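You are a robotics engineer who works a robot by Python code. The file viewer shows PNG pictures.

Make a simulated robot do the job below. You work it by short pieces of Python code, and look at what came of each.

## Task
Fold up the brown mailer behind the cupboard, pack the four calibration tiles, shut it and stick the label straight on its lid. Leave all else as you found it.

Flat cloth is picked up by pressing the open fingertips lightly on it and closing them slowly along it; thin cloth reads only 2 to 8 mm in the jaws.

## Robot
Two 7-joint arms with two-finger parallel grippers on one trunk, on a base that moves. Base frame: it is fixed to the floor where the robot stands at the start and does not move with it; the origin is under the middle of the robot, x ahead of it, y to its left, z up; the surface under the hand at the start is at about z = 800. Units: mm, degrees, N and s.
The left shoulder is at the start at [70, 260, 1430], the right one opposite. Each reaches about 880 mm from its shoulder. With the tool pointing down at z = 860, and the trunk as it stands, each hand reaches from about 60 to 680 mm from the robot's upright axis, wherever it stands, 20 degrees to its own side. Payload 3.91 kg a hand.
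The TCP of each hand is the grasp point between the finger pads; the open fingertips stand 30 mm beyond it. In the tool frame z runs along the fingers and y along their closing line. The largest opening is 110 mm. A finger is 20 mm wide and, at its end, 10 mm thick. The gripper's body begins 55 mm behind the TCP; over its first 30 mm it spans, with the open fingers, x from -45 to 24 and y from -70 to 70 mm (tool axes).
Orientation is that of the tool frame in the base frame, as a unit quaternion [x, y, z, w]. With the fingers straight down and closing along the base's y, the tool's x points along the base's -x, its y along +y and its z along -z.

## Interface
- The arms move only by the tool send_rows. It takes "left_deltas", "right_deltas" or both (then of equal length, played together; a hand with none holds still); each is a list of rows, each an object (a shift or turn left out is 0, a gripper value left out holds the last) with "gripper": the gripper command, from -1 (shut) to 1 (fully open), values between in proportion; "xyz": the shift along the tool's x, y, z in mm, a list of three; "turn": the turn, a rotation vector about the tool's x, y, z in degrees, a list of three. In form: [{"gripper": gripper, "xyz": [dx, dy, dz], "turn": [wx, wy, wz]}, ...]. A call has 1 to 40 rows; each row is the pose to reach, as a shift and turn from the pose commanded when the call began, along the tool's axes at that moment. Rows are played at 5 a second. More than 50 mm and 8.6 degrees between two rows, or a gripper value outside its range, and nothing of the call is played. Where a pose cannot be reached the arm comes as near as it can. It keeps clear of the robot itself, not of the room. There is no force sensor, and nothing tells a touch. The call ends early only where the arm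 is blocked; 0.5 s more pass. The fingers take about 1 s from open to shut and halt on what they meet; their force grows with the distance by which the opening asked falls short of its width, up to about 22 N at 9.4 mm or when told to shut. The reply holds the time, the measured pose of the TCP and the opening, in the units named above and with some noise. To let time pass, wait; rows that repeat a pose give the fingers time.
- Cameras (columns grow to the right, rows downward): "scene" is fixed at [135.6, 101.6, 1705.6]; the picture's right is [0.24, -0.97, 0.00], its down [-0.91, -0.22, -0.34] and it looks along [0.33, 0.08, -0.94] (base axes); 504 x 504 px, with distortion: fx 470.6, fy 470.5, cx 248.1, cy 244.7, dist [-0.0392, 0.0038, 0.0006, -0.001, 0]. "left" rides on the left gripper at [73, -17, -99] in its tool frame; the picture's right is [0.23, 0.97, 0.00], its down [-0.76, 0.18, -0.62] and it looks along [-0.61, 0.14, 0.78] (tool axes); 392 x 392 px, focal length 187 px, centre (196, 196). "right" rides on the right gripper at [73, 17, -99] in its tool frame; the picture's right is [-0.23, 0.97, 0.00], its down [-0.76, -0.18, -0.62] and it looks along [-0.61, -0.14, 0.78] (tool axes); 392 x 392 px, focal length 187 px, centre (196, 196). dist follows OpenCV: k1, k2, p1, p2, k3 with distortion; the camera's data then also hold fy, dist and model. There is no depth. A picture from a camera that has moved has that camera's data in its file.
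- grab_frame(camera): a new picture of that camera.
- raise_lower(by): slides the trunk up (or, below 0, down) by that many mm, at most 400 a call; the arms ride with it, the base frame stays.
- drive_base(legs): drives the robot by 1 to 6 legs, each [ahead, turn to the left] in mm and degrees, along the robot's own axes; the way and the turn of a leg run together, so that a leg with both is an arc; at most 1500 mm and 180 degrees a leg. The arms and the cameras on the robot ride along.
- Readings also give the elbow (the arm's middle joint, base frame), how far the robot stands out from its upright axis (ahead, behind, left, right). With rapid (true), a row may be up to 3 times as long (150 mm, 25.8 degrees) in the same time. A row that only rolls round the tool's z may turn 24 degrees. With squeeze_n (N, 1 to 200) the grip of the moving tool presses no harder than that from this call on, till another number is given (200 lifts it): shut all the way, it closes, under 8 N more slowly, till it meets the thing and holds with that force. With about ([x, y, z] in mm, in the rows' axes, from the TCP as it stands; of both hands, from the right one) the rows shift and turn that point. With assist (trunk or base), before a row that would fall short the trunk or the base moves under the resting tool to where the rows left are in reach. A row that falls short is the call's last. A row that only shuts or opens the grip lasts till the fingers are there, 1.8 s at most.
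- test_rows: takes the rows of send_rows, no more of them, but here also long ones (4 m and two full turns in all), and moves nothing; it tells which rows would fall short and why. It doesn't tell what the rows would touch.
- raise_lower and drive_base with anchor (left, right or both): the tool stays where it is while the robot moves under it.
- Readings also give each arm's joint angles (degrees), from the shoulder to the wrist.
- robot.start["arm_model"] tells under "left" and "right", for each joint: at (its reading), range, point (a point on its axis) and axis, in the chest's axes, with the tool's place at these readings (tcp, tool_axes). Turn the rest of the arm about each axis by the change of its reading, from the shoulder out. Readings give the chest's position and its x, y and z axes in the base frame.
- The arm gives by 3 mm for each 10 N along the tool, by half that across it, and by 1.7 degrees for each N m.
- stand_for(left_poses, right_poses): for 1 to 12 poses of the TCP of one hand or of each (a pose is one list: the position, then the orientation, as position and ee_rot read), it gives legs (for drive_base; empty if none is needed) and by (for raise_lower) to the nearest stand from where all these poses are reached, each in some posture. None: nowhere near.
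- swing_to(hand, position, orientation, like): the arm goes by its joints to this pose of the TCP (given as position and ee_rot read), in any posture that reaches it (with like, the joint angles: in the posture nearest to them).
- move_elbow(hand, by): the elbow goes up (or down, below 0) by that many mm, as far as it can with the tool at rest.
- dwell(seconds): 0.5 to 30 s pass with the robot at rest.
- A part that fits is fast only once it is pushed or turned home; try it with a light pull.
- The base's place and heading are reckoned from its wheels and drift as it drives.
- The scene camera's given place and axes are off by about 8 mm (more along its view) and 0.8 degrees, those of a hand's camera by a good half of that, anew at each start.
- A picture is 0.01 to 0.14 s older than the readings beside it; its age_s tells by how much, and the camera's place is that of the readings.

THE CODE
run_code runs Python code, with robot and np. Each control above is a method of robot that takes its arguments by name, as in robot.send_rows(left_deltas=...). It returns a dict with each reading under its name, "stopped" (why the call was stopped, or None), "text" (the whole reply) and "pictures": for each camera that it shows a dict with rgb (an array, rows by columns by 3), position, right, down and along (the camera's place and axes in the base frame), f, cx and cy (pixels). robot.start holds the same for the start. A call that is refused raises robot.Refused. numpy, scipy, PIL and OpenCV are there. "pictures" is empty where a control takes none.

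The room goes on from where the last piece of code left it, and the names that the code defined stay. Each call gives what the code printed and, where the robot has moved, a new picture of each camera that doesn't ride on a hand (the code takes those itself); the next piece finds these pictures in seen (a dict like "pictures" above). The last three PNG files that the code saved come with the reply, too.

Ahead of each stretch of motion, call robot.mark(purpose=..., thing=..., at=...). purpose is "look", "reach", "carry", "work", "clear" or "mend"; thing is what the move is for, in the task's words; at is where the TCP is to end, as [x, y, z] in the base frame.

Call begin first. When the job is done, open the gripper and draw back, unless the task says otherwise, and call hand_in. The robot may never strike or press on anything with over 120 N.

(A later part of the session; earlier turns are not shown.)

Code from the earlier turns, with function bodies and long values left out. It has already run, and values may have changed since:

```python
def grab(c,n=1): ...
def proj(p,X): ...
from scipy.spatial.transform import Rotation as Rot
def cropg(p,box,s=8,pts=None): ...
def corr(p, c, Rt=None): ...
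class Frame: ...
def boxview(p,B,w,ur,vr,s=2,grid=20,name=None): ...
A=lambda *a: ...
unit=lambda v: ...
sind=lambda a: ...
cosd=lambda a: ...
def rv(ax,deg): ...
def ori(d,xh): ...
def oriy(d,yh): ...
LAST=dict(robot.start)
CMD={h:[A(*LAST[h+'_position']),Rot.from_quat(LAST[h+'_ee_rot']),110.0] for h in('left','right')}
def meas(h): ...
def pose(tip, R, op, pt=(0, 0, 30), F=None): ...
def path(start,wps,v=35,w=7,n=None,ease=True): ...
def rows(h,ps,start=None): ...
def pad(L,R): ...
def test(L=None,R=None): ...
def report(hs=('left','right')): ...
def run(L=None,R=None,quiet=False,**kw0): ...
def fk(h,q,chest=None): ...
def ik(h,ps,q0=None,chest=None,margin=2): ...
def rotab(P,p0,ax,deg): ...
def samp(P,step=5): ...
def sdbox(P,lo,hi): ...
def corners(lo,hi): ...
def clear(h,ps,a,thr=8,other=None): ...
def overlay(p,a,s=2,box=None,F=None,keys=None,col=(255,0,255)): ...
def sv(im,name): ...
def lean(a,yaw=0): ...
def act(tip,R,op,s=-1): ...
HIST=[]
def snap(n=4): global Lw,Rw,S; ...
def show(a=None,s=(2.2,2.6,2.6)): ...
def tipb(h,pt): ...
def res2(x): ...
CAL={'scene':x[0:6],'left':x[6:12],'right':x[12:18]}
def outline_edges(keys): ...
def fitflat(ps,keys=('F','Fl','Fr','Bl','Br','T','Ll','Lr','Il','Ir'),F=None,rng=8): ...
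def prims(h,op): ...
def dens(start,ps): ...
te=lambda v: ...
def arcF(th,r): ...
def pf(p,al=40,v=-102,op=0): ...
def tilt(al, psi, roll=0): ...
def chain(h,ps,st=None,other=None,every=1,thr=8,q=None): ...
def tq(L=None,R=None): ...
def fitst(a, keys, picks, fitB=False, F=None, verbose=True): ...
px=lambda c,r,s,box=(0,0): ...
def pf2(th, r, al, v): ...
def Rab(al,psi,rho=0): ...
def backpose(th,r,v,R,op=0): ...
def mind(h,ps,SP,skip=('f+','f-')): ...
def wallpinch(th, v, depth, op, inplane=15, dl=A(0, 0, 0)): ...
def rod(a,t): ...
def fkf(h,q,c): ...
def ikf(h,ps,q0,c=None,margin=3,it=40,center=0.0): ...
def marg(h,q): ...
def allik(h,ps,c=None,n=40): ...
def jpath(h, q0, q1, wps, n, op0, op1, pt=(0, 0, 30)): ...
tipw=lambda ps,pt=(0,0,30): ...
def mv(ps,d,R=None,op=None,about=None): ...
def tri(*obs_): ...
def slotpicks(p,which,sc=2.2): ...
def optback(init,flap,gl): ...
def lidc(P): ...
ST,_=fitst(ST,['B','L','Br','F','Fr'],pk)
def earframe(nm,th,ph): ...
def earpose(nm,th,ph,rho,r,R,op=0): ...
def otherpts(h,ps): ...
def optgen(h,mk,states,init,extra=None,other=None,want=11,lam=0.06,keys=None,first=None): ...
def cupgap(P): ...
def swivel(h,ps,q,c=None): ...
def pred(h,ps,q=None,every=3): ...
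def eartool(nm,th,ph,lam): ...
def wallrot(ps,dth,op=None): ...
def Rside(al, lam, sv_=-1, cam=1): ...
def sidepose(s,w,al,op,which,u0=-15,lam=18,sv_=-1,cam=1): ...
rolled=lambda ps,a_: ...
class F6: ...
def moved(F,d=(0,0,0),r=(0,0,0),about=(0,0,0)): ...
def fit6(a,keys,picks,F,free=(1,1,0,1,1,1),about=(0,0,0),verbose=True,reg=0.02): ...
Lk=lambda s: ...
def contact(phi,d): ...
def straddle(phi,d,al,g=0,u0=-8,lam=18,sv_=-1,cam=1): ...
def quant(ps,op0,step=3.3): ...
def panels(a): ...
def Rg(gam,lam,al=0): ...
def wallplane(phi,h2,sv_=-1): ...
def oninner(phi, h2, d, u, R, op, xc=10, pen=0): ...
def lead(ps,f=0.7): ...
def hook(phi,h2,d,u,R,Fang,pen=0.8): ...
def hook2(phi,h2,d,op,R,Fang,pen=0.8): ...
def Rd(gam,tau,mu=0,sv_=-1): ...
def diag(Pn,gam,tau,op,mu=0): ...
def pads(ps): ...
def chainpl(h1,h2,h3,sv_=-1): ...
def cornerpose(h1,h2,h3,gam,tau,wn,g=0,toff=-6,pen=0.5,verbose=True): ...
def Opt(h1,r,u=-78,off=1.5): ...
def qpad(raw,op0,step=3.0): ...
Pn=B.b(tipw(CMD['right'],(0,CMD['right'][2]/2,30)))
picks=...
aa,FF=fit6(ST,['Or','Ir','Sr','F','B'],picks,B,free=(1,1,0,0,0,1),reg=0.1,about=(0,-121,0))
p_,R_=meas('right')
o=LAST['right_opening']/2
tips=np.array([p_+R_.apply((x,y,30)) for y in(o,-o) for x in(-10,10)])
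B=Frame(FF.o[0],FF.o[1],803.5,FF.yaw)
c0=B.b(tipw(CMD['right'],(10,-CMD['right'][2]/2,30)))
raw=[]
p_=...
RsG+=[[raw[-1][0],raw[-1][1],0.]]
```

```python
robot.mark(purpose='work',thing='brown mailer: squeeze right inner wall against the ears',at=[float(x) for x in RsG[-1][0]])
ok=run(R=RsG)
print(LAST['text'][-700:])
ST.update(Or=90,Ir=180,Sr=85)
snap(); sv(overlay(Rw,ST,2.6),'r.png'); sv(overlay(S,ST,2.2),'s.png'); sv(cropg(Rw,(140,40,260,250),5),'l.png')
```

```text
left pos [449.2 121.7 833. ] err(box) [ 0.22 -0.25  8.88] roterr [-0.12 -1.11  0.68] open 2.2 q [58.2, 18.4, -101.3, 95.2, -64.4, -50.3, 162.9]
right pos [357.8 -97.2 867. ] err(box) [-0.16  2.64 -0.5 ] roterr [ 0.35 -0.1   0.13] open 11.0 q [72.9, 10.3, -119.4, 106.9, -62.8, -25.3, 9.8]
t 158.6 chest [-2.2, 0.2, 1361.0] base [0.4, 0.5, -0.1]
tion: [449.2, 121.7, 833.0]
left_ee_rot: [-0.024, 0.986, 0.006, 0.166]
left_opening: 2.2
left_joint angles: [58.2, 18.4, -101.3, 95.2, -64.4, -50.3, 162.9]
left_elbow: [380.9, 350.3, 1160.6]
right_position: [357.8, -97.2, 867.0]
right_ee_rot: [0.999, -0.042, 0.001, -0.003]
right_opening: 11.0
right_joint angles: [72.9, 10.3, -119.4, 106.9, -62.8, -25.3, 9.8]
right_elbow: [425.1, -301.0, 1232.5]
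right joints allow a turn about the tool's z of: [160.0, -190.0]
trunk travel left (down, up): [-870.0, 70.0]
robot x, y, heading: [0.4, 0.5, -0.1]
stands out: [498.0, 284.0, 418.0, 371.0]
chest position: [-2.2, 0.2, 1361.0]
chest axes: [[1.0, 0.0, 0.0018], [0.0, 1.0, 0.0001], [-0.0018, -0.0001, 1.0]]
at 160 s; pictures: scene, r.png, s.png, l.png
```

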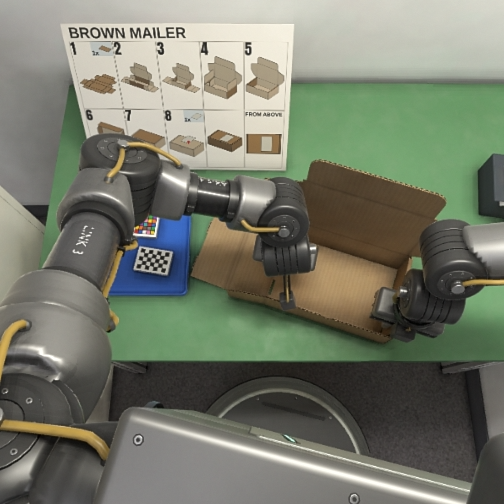

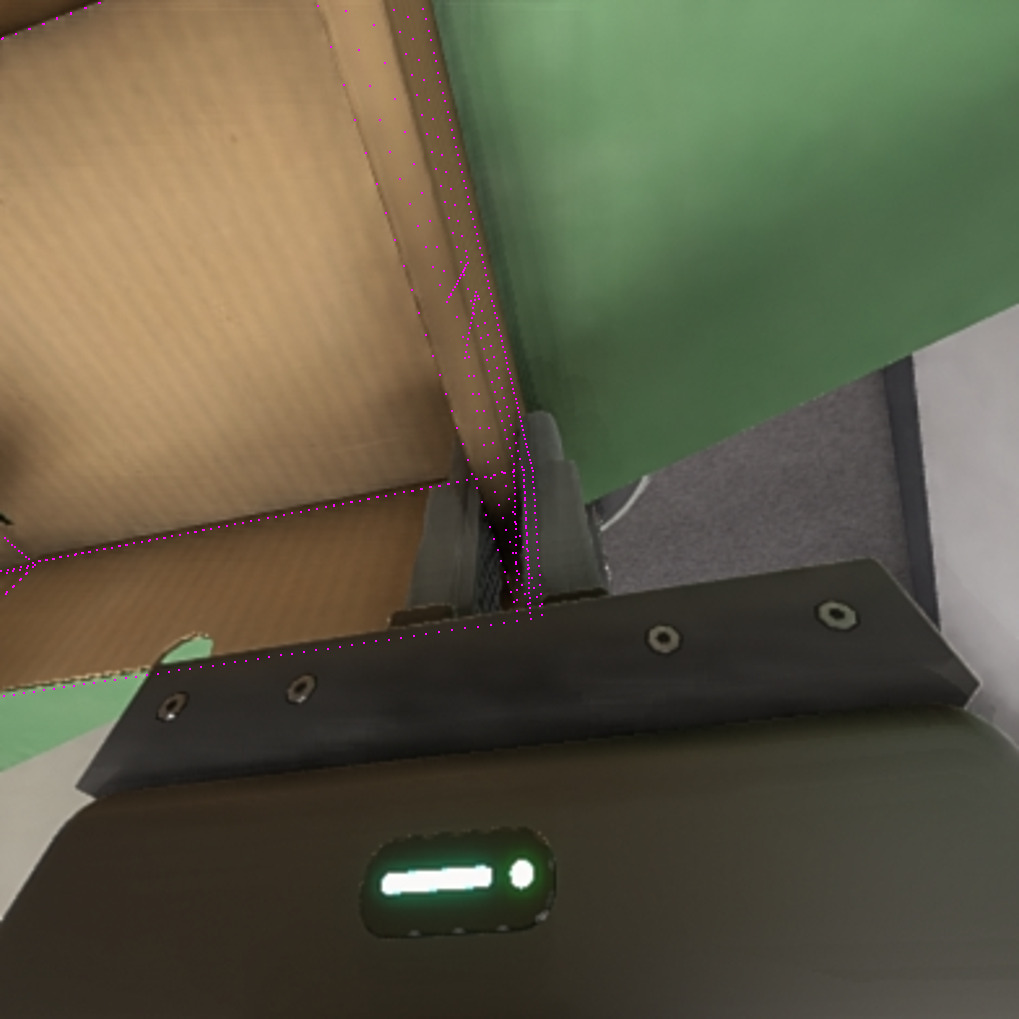

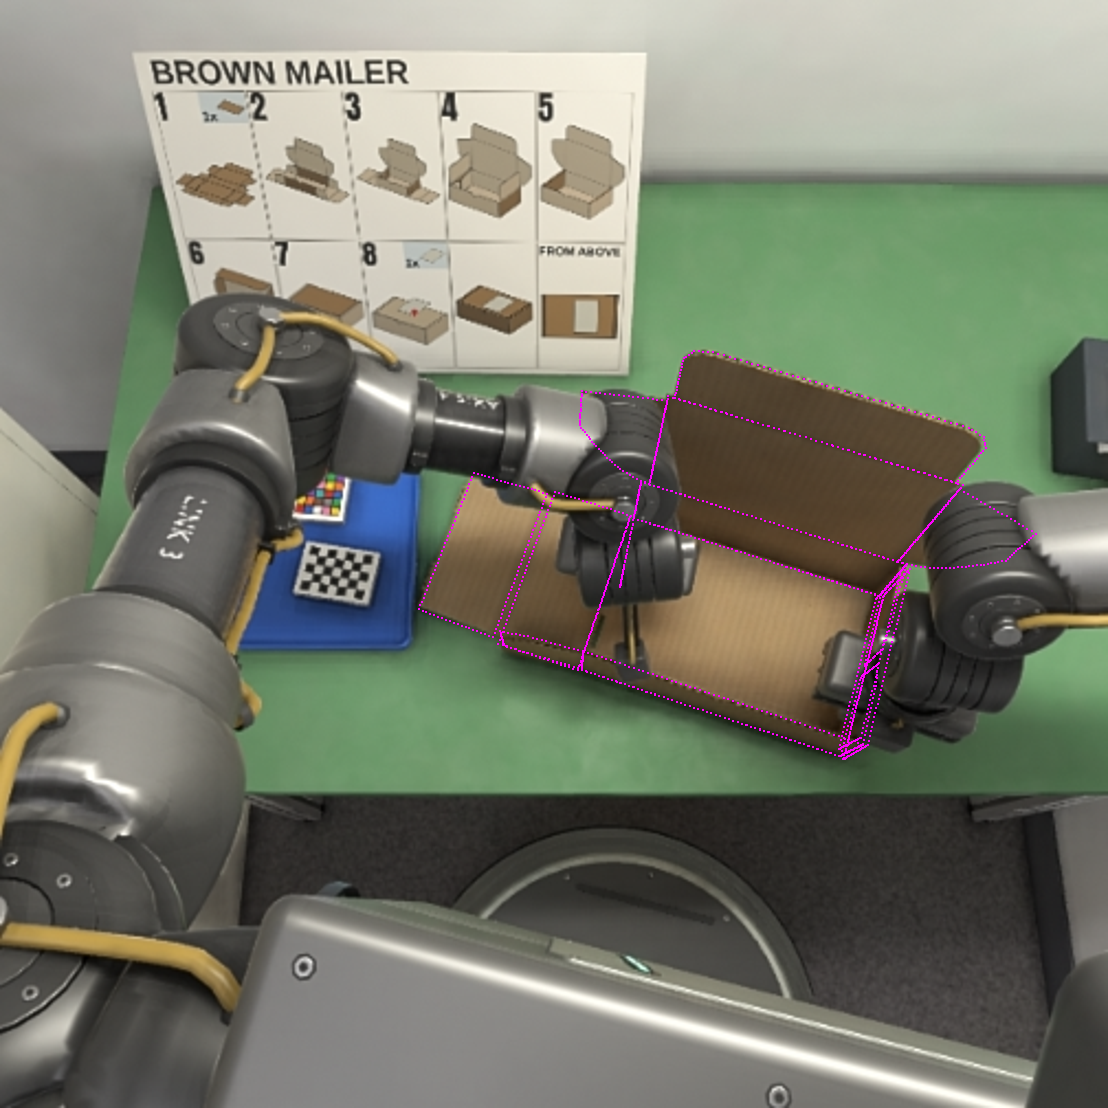

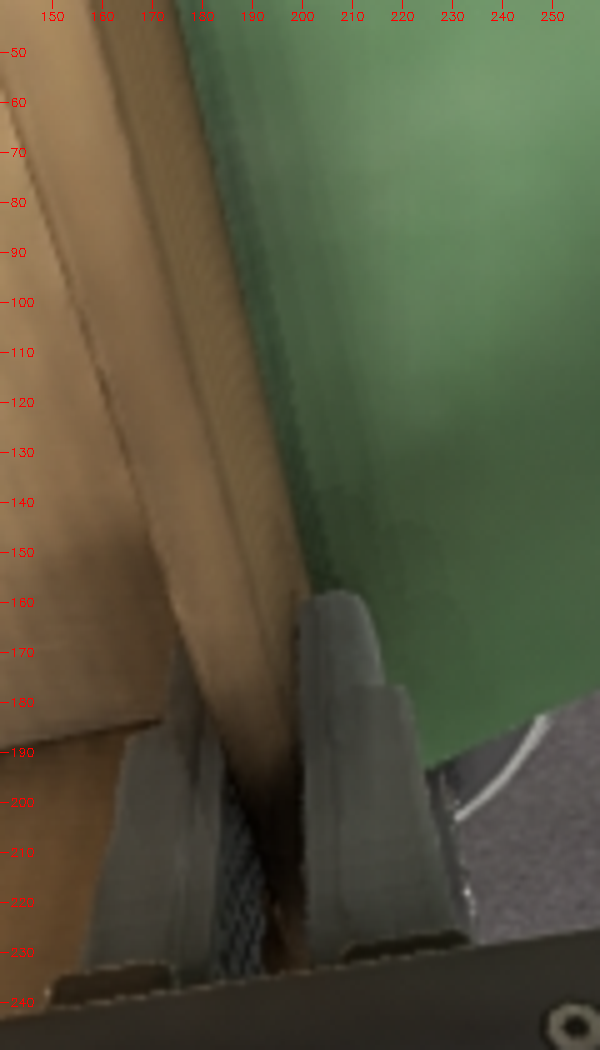

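```python
print(LAST['text'][:300])
S8=corr(grab('scene',10),CAL['scene'])
sv(cropg(S8,(370,245,425,305),16),'s.png')
im=cropg(S8,(370,245,425,305),16,pts=proj(S8,B.w(np.array([(u,v,w) for u in range(-20,80,8) for v,w in((-112,0),(-113,75),(-122.5,75))]))))
sv(im,'l.png')
P=B.w(np.array([(u,v,w) for u in range(-74,80,6) for v,w in((-113,75),(-122.5,75),(-122.5,-3))]))
sv(cropg(Rw,(100,0,230,200),5,pts=proj(Rw,P)),'r.png')
```

```text
t: 158.6
left_position: [449.2, 121.7, 833.0]
left_ee_rot: [-0.024, 0.986, 0.006, 0.166]
left_opening: 2.2
left_joint angles: [58.2, 18.4, -101.3, 95.2, -64.4, -50.3, 162.9]
left_elbow: [380.9, 350.3, 1160.6]
right_position: [357.8, -97.2, 867.0]
right_ee_rot: [0.999, -0.042, 0.001, -0.003]
right_op
at 160 s; pictures: s.png, l.png, r.png
```

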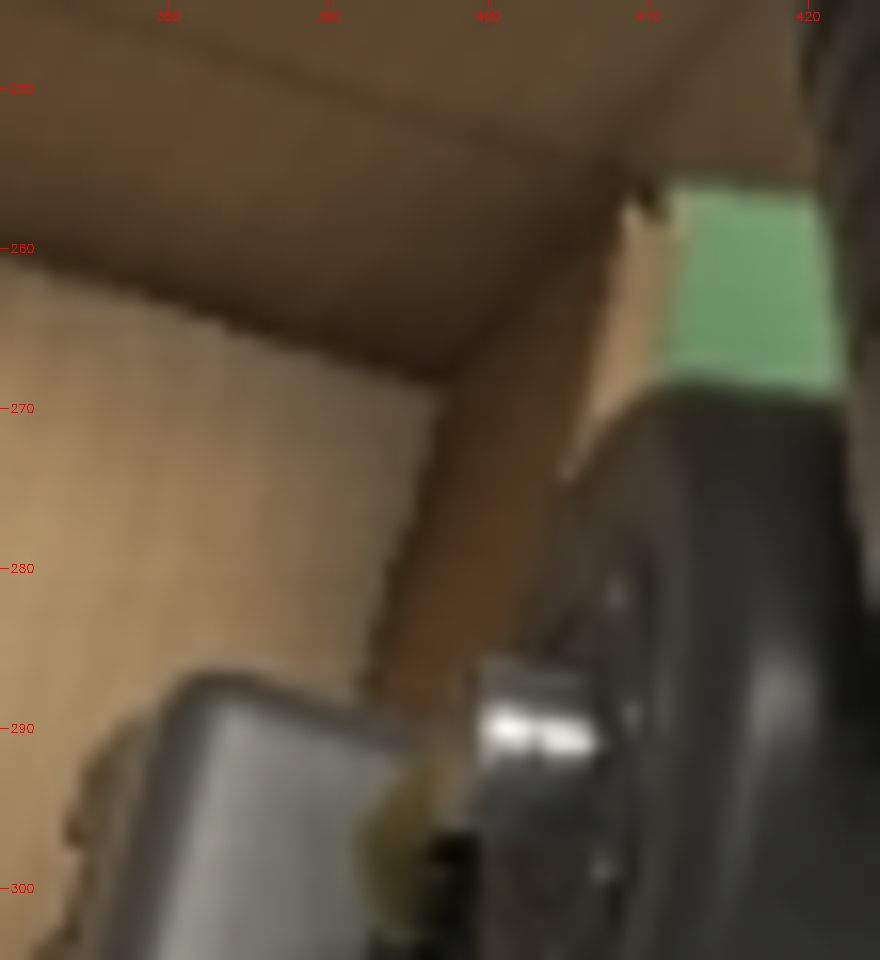

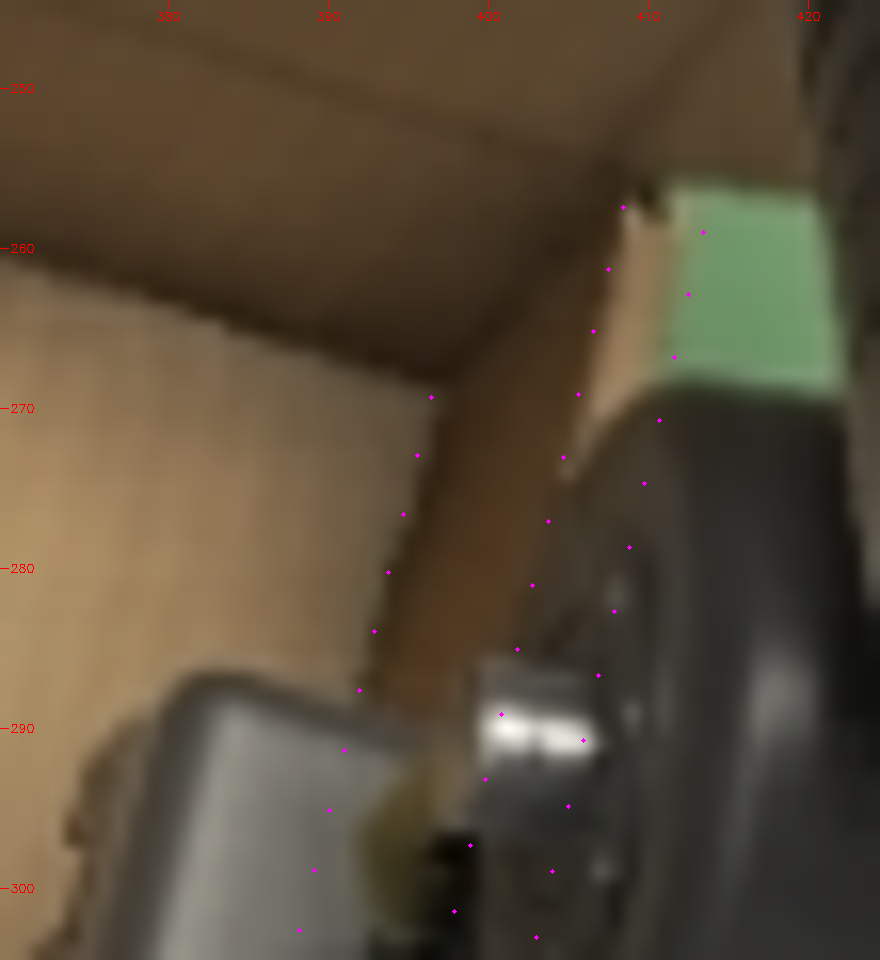

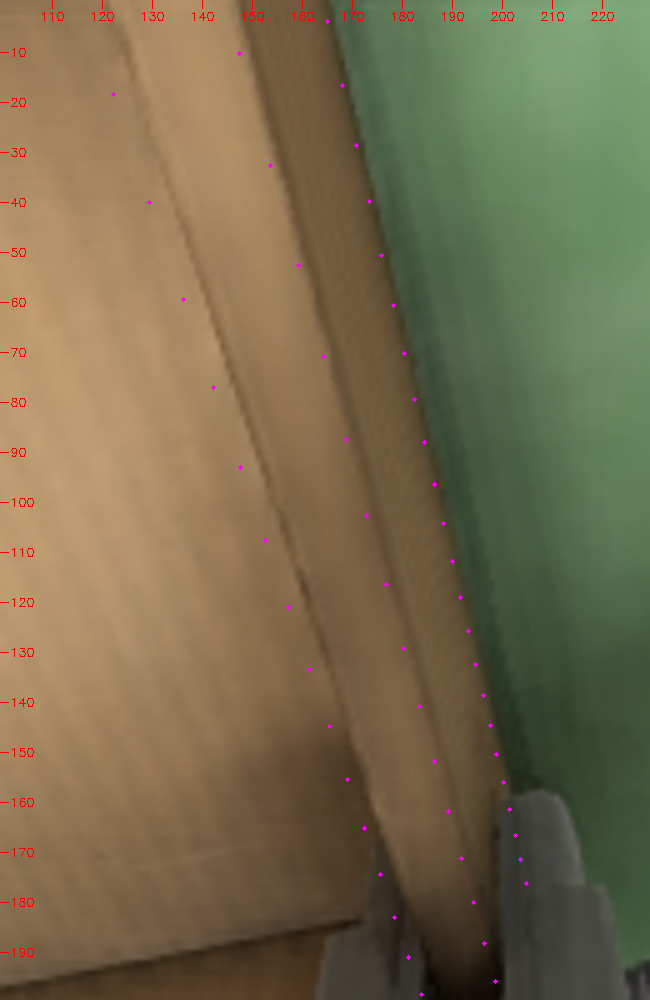

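```python
pinchR=list(CMD['right'])
robot.mark(purpose='work',thing='brown mailer: press right inner wall down so the tabs click',at=[float(x) for x in mv(pinchR,(0,0,-6))[0]])
ok=run(R=[mv(pinchR,(0,0,-3)),mv(pinchR,(0,0,-6)),mv(pinchR,(0,0,-6))])
print([l for l in LAST['text'].split('\n') if not l.startswith(('left_','right_','chest','stands','robot x','trunk'))])
snap(); S8=corr(grab('scene',10),CAL['scene'])
sv(cropg(S8,(370,245,425,305),16,pts=proj(S8,B.w(np.array([(u,v,w) for u in range(-20,80,8) for v,w in((-112,0),(-113,75),(-122.5,75))])))),'l.png')
sv(cropg(Rw,(100,0,230,200),5,pts=proj(Rw,P)),'r.png')
```

```text
left pos [449.2 121.7 833. ] err(box) [ 0.22 -0.25  8.88] roterr [-0.1  -1.11  0.57] open 2.2 q [58.2, 18.4, -101.3, 95.0, -64.1, -50.2, 162.5]
right pos [357.1 -99.3 866.9] err(box) [-0.67  0.49  5.4 ] roterr [ 0.   -0.11  0.13] open 8.4 q [72.8, 10.2, -119.5, 106.6, -62.9, -25.1, 9.4]
t 160.6 chest [-4.4, 0.5, 1360.6] base [0.4, 0.5, -0.1]
['t: 160.6', "right joints allow a turn about the tool's z of: [170.0, -190.0]"]
at 161 s; pictures: scene, l.png, r.png
```

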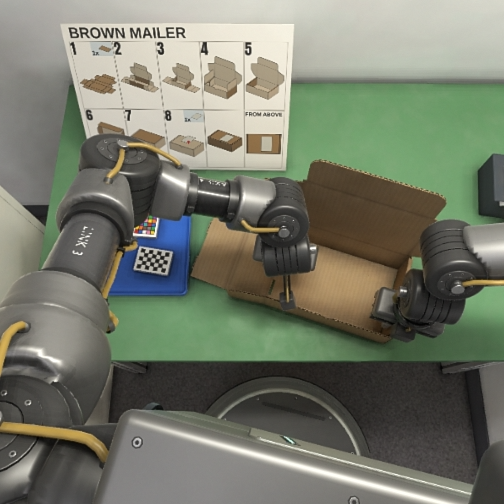

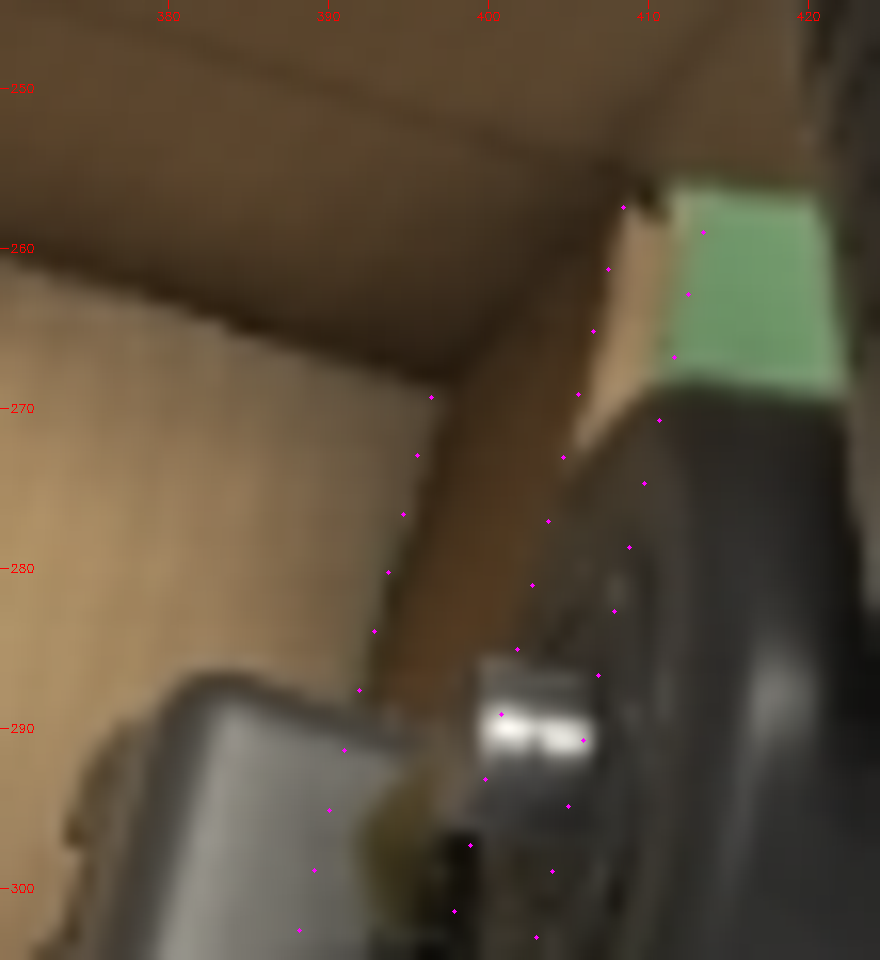

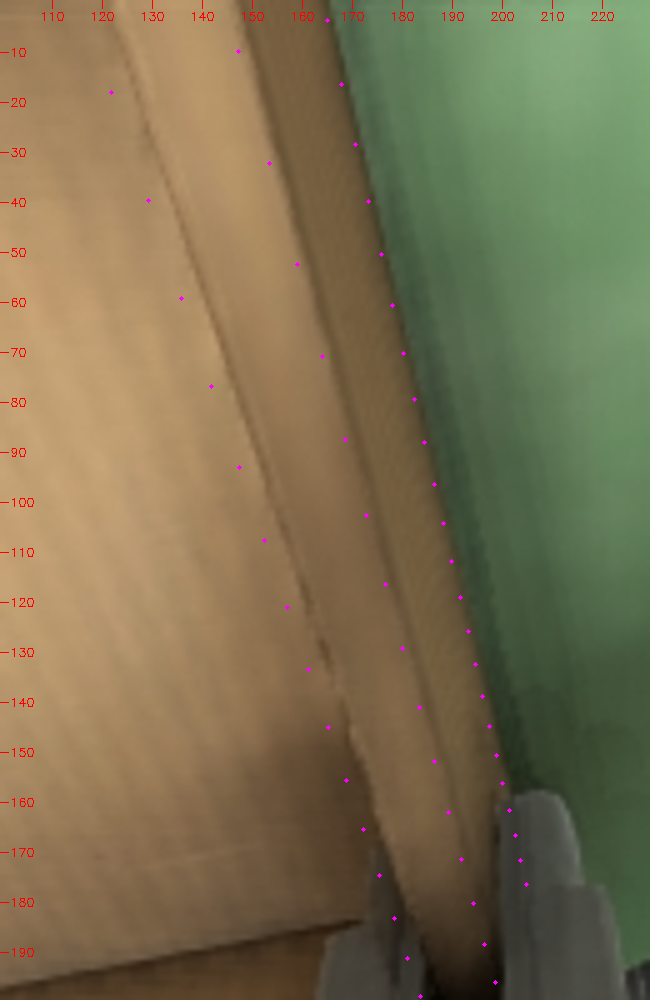

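```python
robot.mark(purpose='work',thing='brown mailer: press right inner wall down so the tabs click',at=[float(x) for x in mv(pinchR,(0,0,-17))[0]])
ok=run(R=[mv(pinchR,(0,0,-d)) for d in(10,14,17)])
def odd(): print([l for l in LAST['text'].split('\n') if not l.startswith(('left_','right_','chest','stands','robot x','trunk')) and 'joints allow' not in l])
odd()
snap(); S8=corr(grab('scene',10),CAL['scene'])
sv(cropg(S8,(370,245,425,305),16,pts=proj(S8,B.w(np.array([(u,v,w) for u in range(-20,80,8) for v,w in((-112,0),(-113,75),(-122.5,75))])))),'l.png')
sv(cropg(Rw,(100,0,230,200),5,pts=proj(Rw,P)),'r.png')
```

```text
left pos [449.1 121.7 833. ] err(box) [ 0.12 -0.25  8.88] roterr [-0.1  -1.11  0.57] open 2.2 q [58.2, 18.4, -101.3, 94.9, -64.1, -50.1, 162.5]
right pos [358.2 -99.1 858.7] err(box) [0.4  0.78 8.2 ] roterr [-0.1  -0.23  0.25] open 8.5 q [72.0, 10.1, -119.8, 105.2, -62.4, -25.4, 8.3]
t 161.9 chest [-4.0, 0.1, 1360.2] base [0.4, 0.5, -0.1]
['t: 161.9']
at 162 s; pictures: scene, l.png, r.png
```

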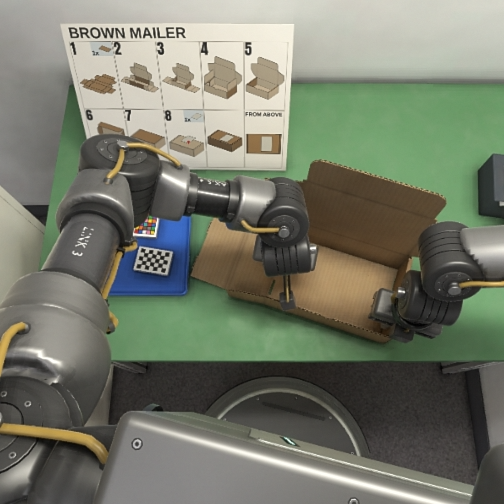

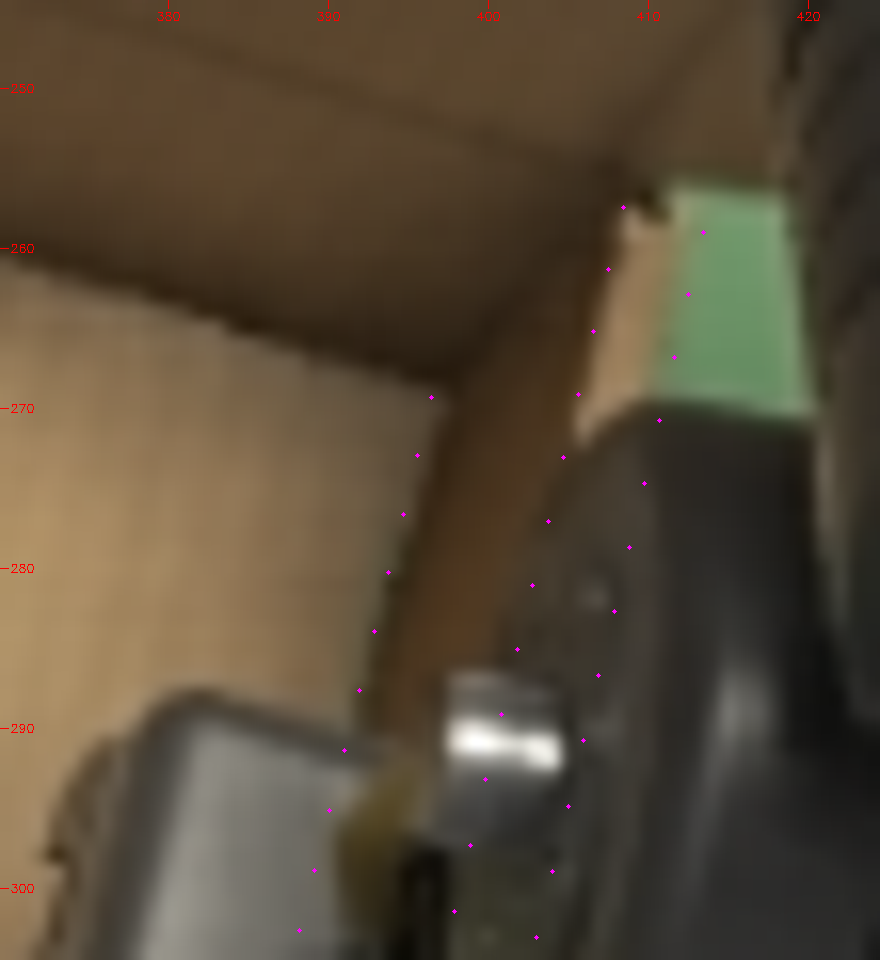

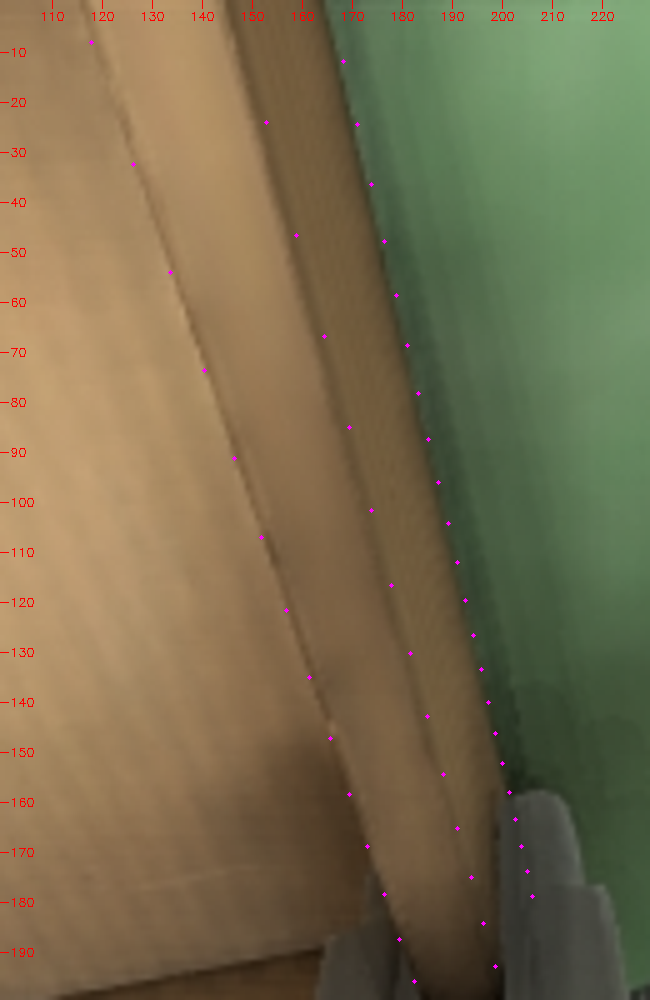

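```python
pm,Rm=meas('right'); pinchR=[pm+A(0,0,0),pinchR[1],0.]
chk=mv(pinchR,(0,2.5,0),op=20)
robot.mark(purpose='work',thing='brown mailer: check that the right wall is locked',at=[float(x) for x in chk[0]])
ok=run(R=[mv(pinchR,(0,0,-1),op=0),chk,chk])
odd()
snap(); S8=corr(grab('scene',10),CAL['scene'])
sv(cropg(S8,(370,245,425,305),16,pts=proj(S8,B.w(np.array([(u,v,w) for u in range(-20,80,8) for v,w in((-112,0),(-113,75),(-122.5,75))])))),'l.png')
sv(cropg(Rw,(100,0,250,250),4,pts=proj(Rw,P)),'r.png')
```

```text
left pos [449.2 121.7 833.1] err(box) [ 0.22 -0.25  8.98] roterr [-0.12 -1.    0.57] open 2.2 q [58.2, 18.5, -101.3, 95.1, -64.2, -50.2, 162.6]
right pos [356.8 -95.9 858.8] err(box) [-1.67  0.57  0.1 ] roterr [-0.1  -0.35 -0.21] open 20.8 q [72.2, 9.5, -120.2, 105.3, -62.0, -25.5, 9.4]
t 163.0 chest [-3.4, -0.5, 1359.7] base [0.4, 0.5, -0.1]
['t: 163.0']
at 163 s; pictures: scene, l.png, r.png
```

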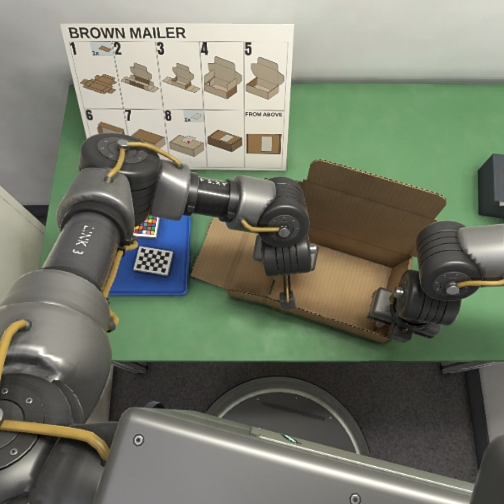

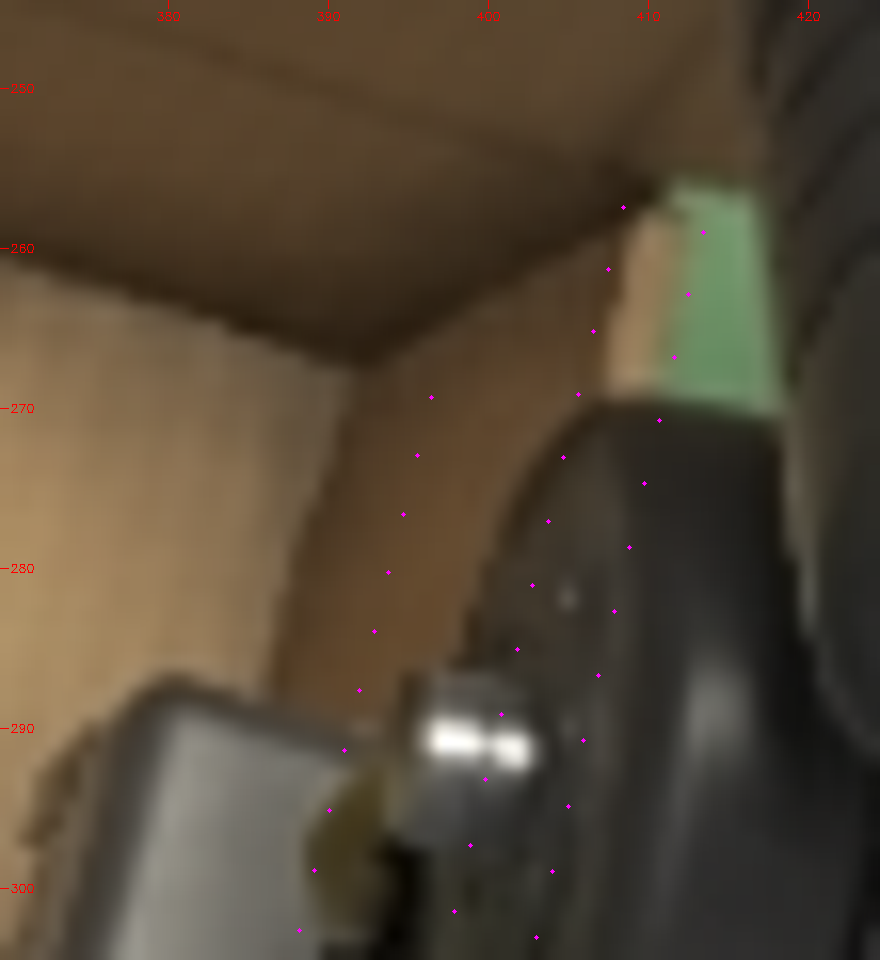

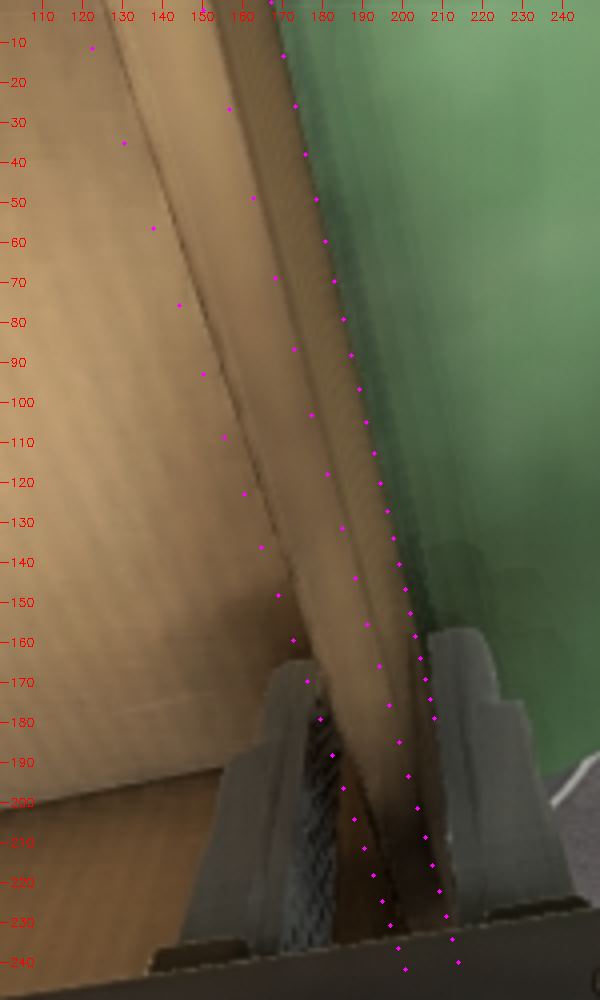

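```python
def lp(u,w,lam,op,vc): return pose((u,vc,w),Rside(0,lam),op,(-10,0,30))
print(B.b(tipw(CMD['right'],(-10,0,30))))
vc=B.b(tipw(CMD['right']))[1]
wp=[lp(12,25,27,20,vc)]
RsH=path(CMD['right'],wp,n=7)
sq=lp(12,25,27,0,-118.2)
dn=[lp(12,w,27,0,-118.2) for w in(18,10,2,-6,-12)]
print(tq(R=RsH+[sq]+dn)); pred('right',RsH+[sq]+dn,every=3)
print(clear('right',sq,dict(ST,Sr=60),other=CMD['left'],thr=15)); print(clear('right',dn[1],dict(ST,Sr=60),other=CMD['left'],thr=15))
# look at the gripper body's real shape in an earlier picture of the left hand
raw_,L_=HIST[-8]; P_=corr(raw_['right'],CAL['right']); pl,Rl=A(*L_['left_position']),Rot.from_quat(L_['left_ee_rot'])
pts=np.array([pl+Rl.apply((x,y,z)) for x in(-45,-24,24) for y in(-22,) for z in(-55,-65,-75,-85)]+[pl+Rl.apply((x,-58,-55)) for x in(-24,24)])
print(proj(P_,pts).round()); sv(cropg(P_,(0,150,130,270),8,pts=proj(P_,pts)),'l.png')
```

```text
[ -54.6  -114.72   25.2 ]
OK
   0 [  72.    9. -120.  105.  -62.  -28.   10.] [ 422. -296. 1231.] 0.0
   3 [  72.    7. -123.  107.  -66.  -42.   15.] [ 421. -282. 1226.] 0.0
   6 [  70.    5. -125.  105.  -70.  -54.   21.] [ 418. -266. 1216.] 0.0
   9 [  68.    6. -125.  103.  -67.  -55.   17.] [ 412. -275. 1203.] 0.0
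   12 [  65.    7. -125.  100.  -61.  -57.    9.] [ 404. -282. 1187.] 0.0
  min cupboard gap 855 max err 0.0
['f+/Fr 1', 'f+/Br 1', 'f+/Or -3', 'f+/Ir 3', 'f-/Fr 1', 'f-/Br -1', 'f-/Or 3', 'f-/Ir -3', 'k+/Fr 1', 'k+/Br 1', 'k+/Or -3', 'k+/Ir 3', 'k-/Fr -0', 'k-/Br -1', 'k-/Or 3', 'k-/Ir -3', 'prot/Fr 13', 'prot/Or 11', 'prot/Ir 7']
['f+/table 12', 'f+/base 11', 'f+/Fr 1', 'f+/Br 1', 'f+/Or -3', 'f+/Ir 3', 'f-/table 12', 'f-/base 12', 'f-/Fr -1', 'f-/Br -1', 'f-/Or 3', 'f-/Ir -3', 'k+/Fr 1', 'k+/Br 1', 'k+/Or -3', 'k+/Ir 3', 'k-/Fr -1', 'k-/Br -1', 'k-/Or 3', 'k-/Ir -3', 'body/Fr 9', 'body/Or 5', 'body/Ir 2', 'prot/Fr -0', 'prot/Or -2', 'prot/Ir -5']
[[ 47. 196.]
 [ 42. 202.]
 [ 37. 209.]
 [ 32. 215.]
 [ 64. 202.]
 [ 59. 208.]
 [ 55. 214.]
 [ 51. 220.]
 [100. 213.]
 [ 97. 219.]
 [ 93. 225.]
 [ 90. 231.]
 [ 61. 188.]
 [101. 201.]]
at 163 s; pictures: scene, l.png
```

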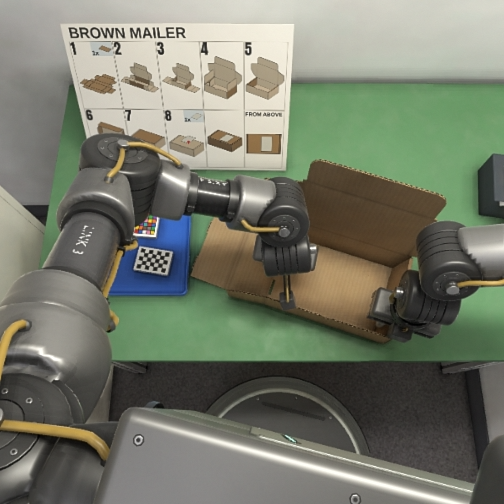

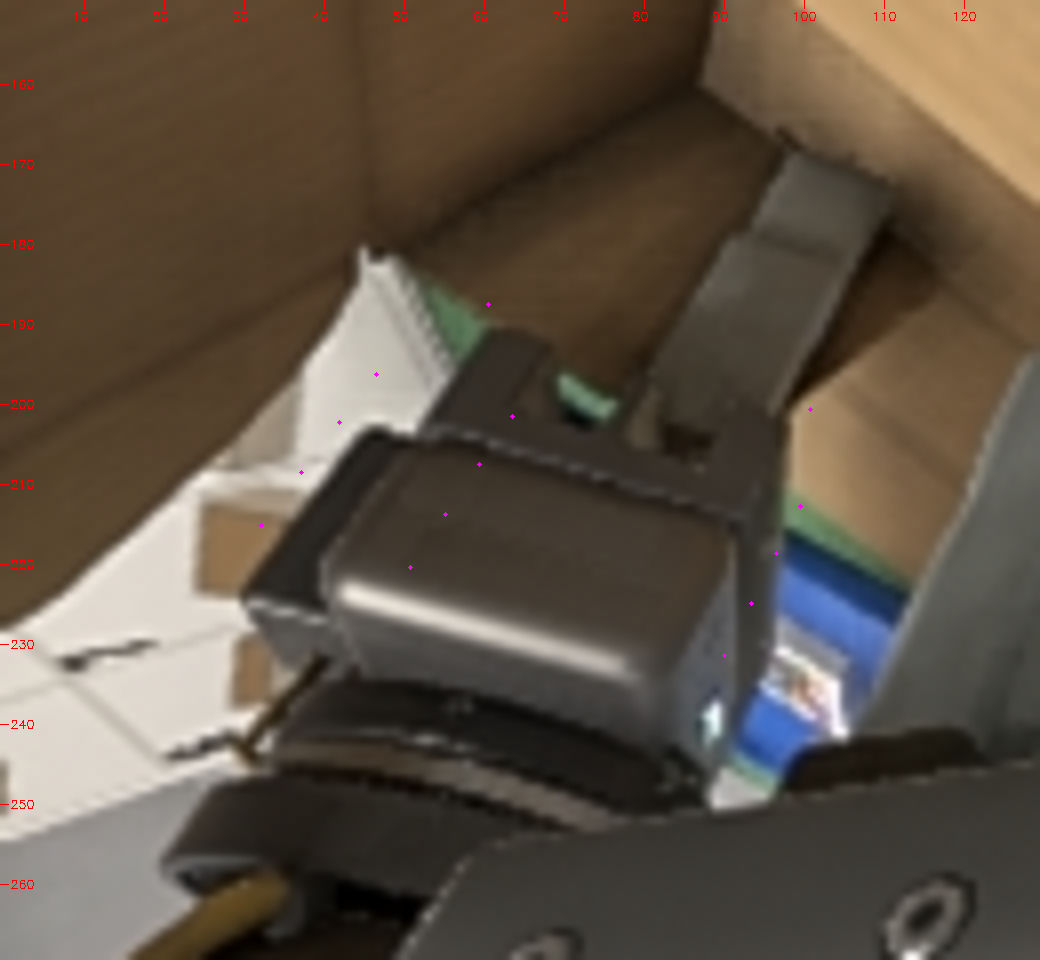

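```python
RsH=path(CMD['right'],[lp(3,20,30,20,vc)],n=6)
sq=lp(4,19,30,0,-118.0)
Ls=[CMD['left']]*7
robot.mark(purpose='work',thing='brown mailer: squeeze right inner wall and press its top down with the palm',at=[float(x) for x in lp(4,7,30,0,-118)[0]])
if tq(R=RsH+[sq])=='OK':
    ok=run(R=RsH+[lp(4,19,30,10,-117.3),sq,sq])
    odd()
    leftfree=mv(CMD['left'],(0,0,10.5),op=18)
    ok=run([mv(CMD['left'],(0,0,7)),leftfree],[lp(4,w,30,0,-118.0) for w in(13,6,0,-5,-8)])
    odd()
    print('tip',tipb('right',(-10,0,30)))
    snap(); S8=corr(grab('scene',10),CAL['scene'])
    sv(cropg(S8,(370,245,425,305),16,pts=proj(S8,B.w(np.array([(u,v,w) for u in range(-20,80,8) for v,w in((-112,0),(-113,75),(-122.5,75))])))),'l.png')
    sv(cropg(Rw,(100,0,250,250),4,pts=proj(Rw,P)),'r.png')
```

```text
left pos [449.4 119.8 834.4] err(box) [ 0.58 -2.12 10.28] roterr [-0.13 -1.    0.68] open 2.2 q [58.2, 18.4, -101.3, 95.1, -64.4, -50.2, 162.9]
right pos [ 397.7 -102.8  854.3] err(box) [-2.58  0.5   0.82] roterr [-0.11 -0.16  0.06] open 8.8 q [69.5, 1.2, -129.6, 106.2, -72.9, -58.0, 29.8]
t 165.7 chest [-3.3, 0.7, 1359.4] base [0.4, 0.5, -0.1]
['t: 165.7']
left pos [447.4 123.6 834.3] err(box) [-1.74  1.49 -0.32] roterr [-0.03 -0.06  0.14] open 17.7 q [58.4, 18.4, -100.8, 94.6, -65.1, -48.9, 162.3]
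right pos [ 397.2 -102.2  842.4] err(box) [-3.13  1.06 15.92] roterr [-0.34  2.41  0.49] open 9.0 q [66.8, 5.2, -124.6, 104.2, -69.9, -57.2, 19.7]
t 167.8 chest [-4.7, 0.9, 1359.6] base [0.4, 0.5, -0.1]
['t: 167.8']
tip [  -0.44 -117.08    7.68]
at 168 s; pictures: scene, l.png, r.png
```

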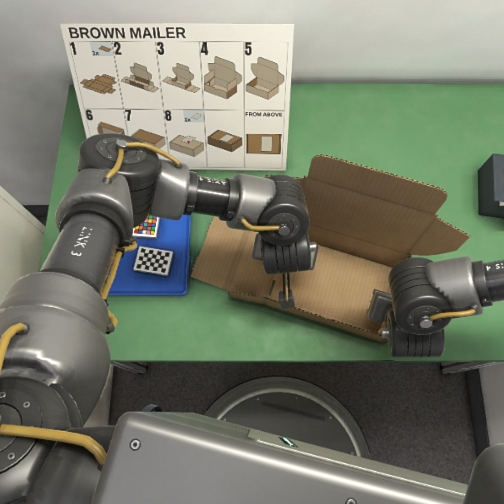

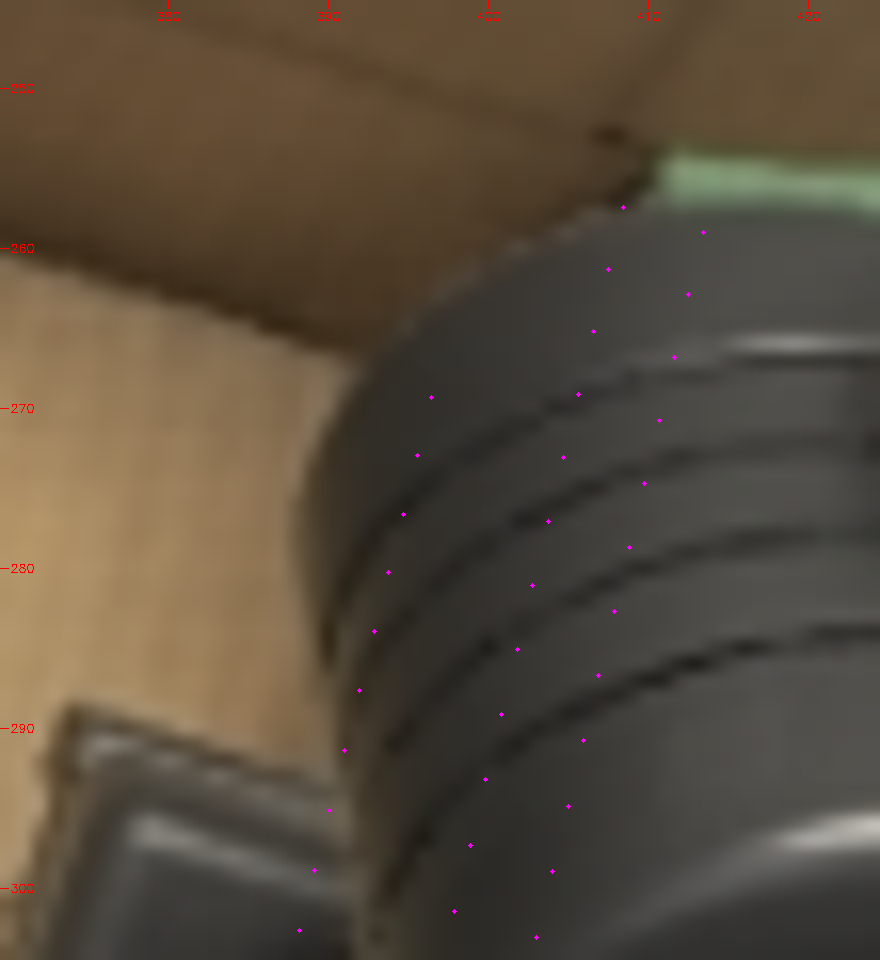

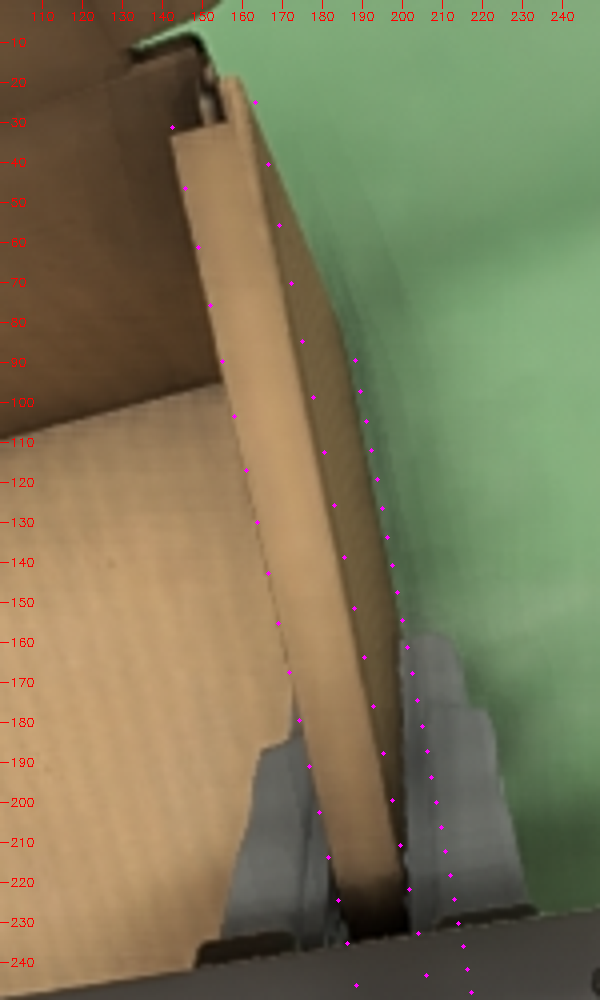

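```python
Rprev=Rw
ok=run(R=[lp(4,-10,30,3.6,-117.6),lp(4,-13,30,3.6,-117.6),lp(4,-13,30,3.6,-117.6)])
odd(); print('tip',tipb('right',(-10,0,30)),'rail',tipb('right',(-24,0,-55)))
snap(8)
sv(cropg(Rprev,(125,0,185,60),14),'l.png'); sv(cropg(Rw,(125,0,185,60),14),'r.png')
```

```text
!! stopped in row 3 (right hand): the arm was blocked; the commanded pose is now the measured one t: 168.8
left_position: [451.1, 123.0, 834.2]
left_ee_rot: [-0.02, 0.987, 0.007, 0.157]
left_opening: 17.6
left_joint angles: [58.6, 18.5, -100.7, 95.1, -65.6, -48.8, 162.8]
left_elbow: [379.7, 349.9, 1165.8]
right_position: [400.1, -103.2, 841.9]
right_ee_rot: [0.975, -0.036, 0.22, 0.011]
right_opening: 9.3
right_joint angles: [67.4, 5.9, -123.9, 104.6, -68.8, -55.1, 17.8]
right_elbow: [413.8, -273.5, 1197.2]
right joints allow a turn about the tool's z of: [170.0, -200.0]
trunk travel left (down, up): [-869.0, 71.0]
robot x, y, heading: [0.4, 0.5, -0.1]
stands out: [493.0, 284.0, 418.0, 346.0]
chest position: [-0.5, 0.8, 1358.3]
chest axes: [[1.0, 0.0002, 0.0002], [-0.0002, 1.0, 0.0002], [-0.0002, -0.0002, 1.0]]
stopped in row 3 (right hand): the arm was blocked; the commanded pose is now the measured one
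left pos [451.1 123.  834.2] err(box) [ 2.    1.21 -0.42] roterr [-0.05 -0.06  0.25] open 17.6 q [58.6, 18.5, -100.7, 95.1, -65.6, -48.8, 162.8]
right pos [ 400.1 -103.2  841.9] err(box) [-0.16 -0.09 20.42] roterr [-0.35  4.56  0.63] open 9.3 q [67.4, 5.9, -123.9, 104.6, -68.8, -55.1, 17.8]
t 168.8 chest [-0.5, 0.8, 1358.3] base [0.4, 0.5, -0.1]
['t: 168.8', 'stopped in row 3 (right hand): the arm was blocked; the commanded pose is now the measured one']
tip [   1.36 -117.82    7.01] rail [ -47.8  -117.98   77.75]
at 169 s; pictures: scene, l.png, r.png
```

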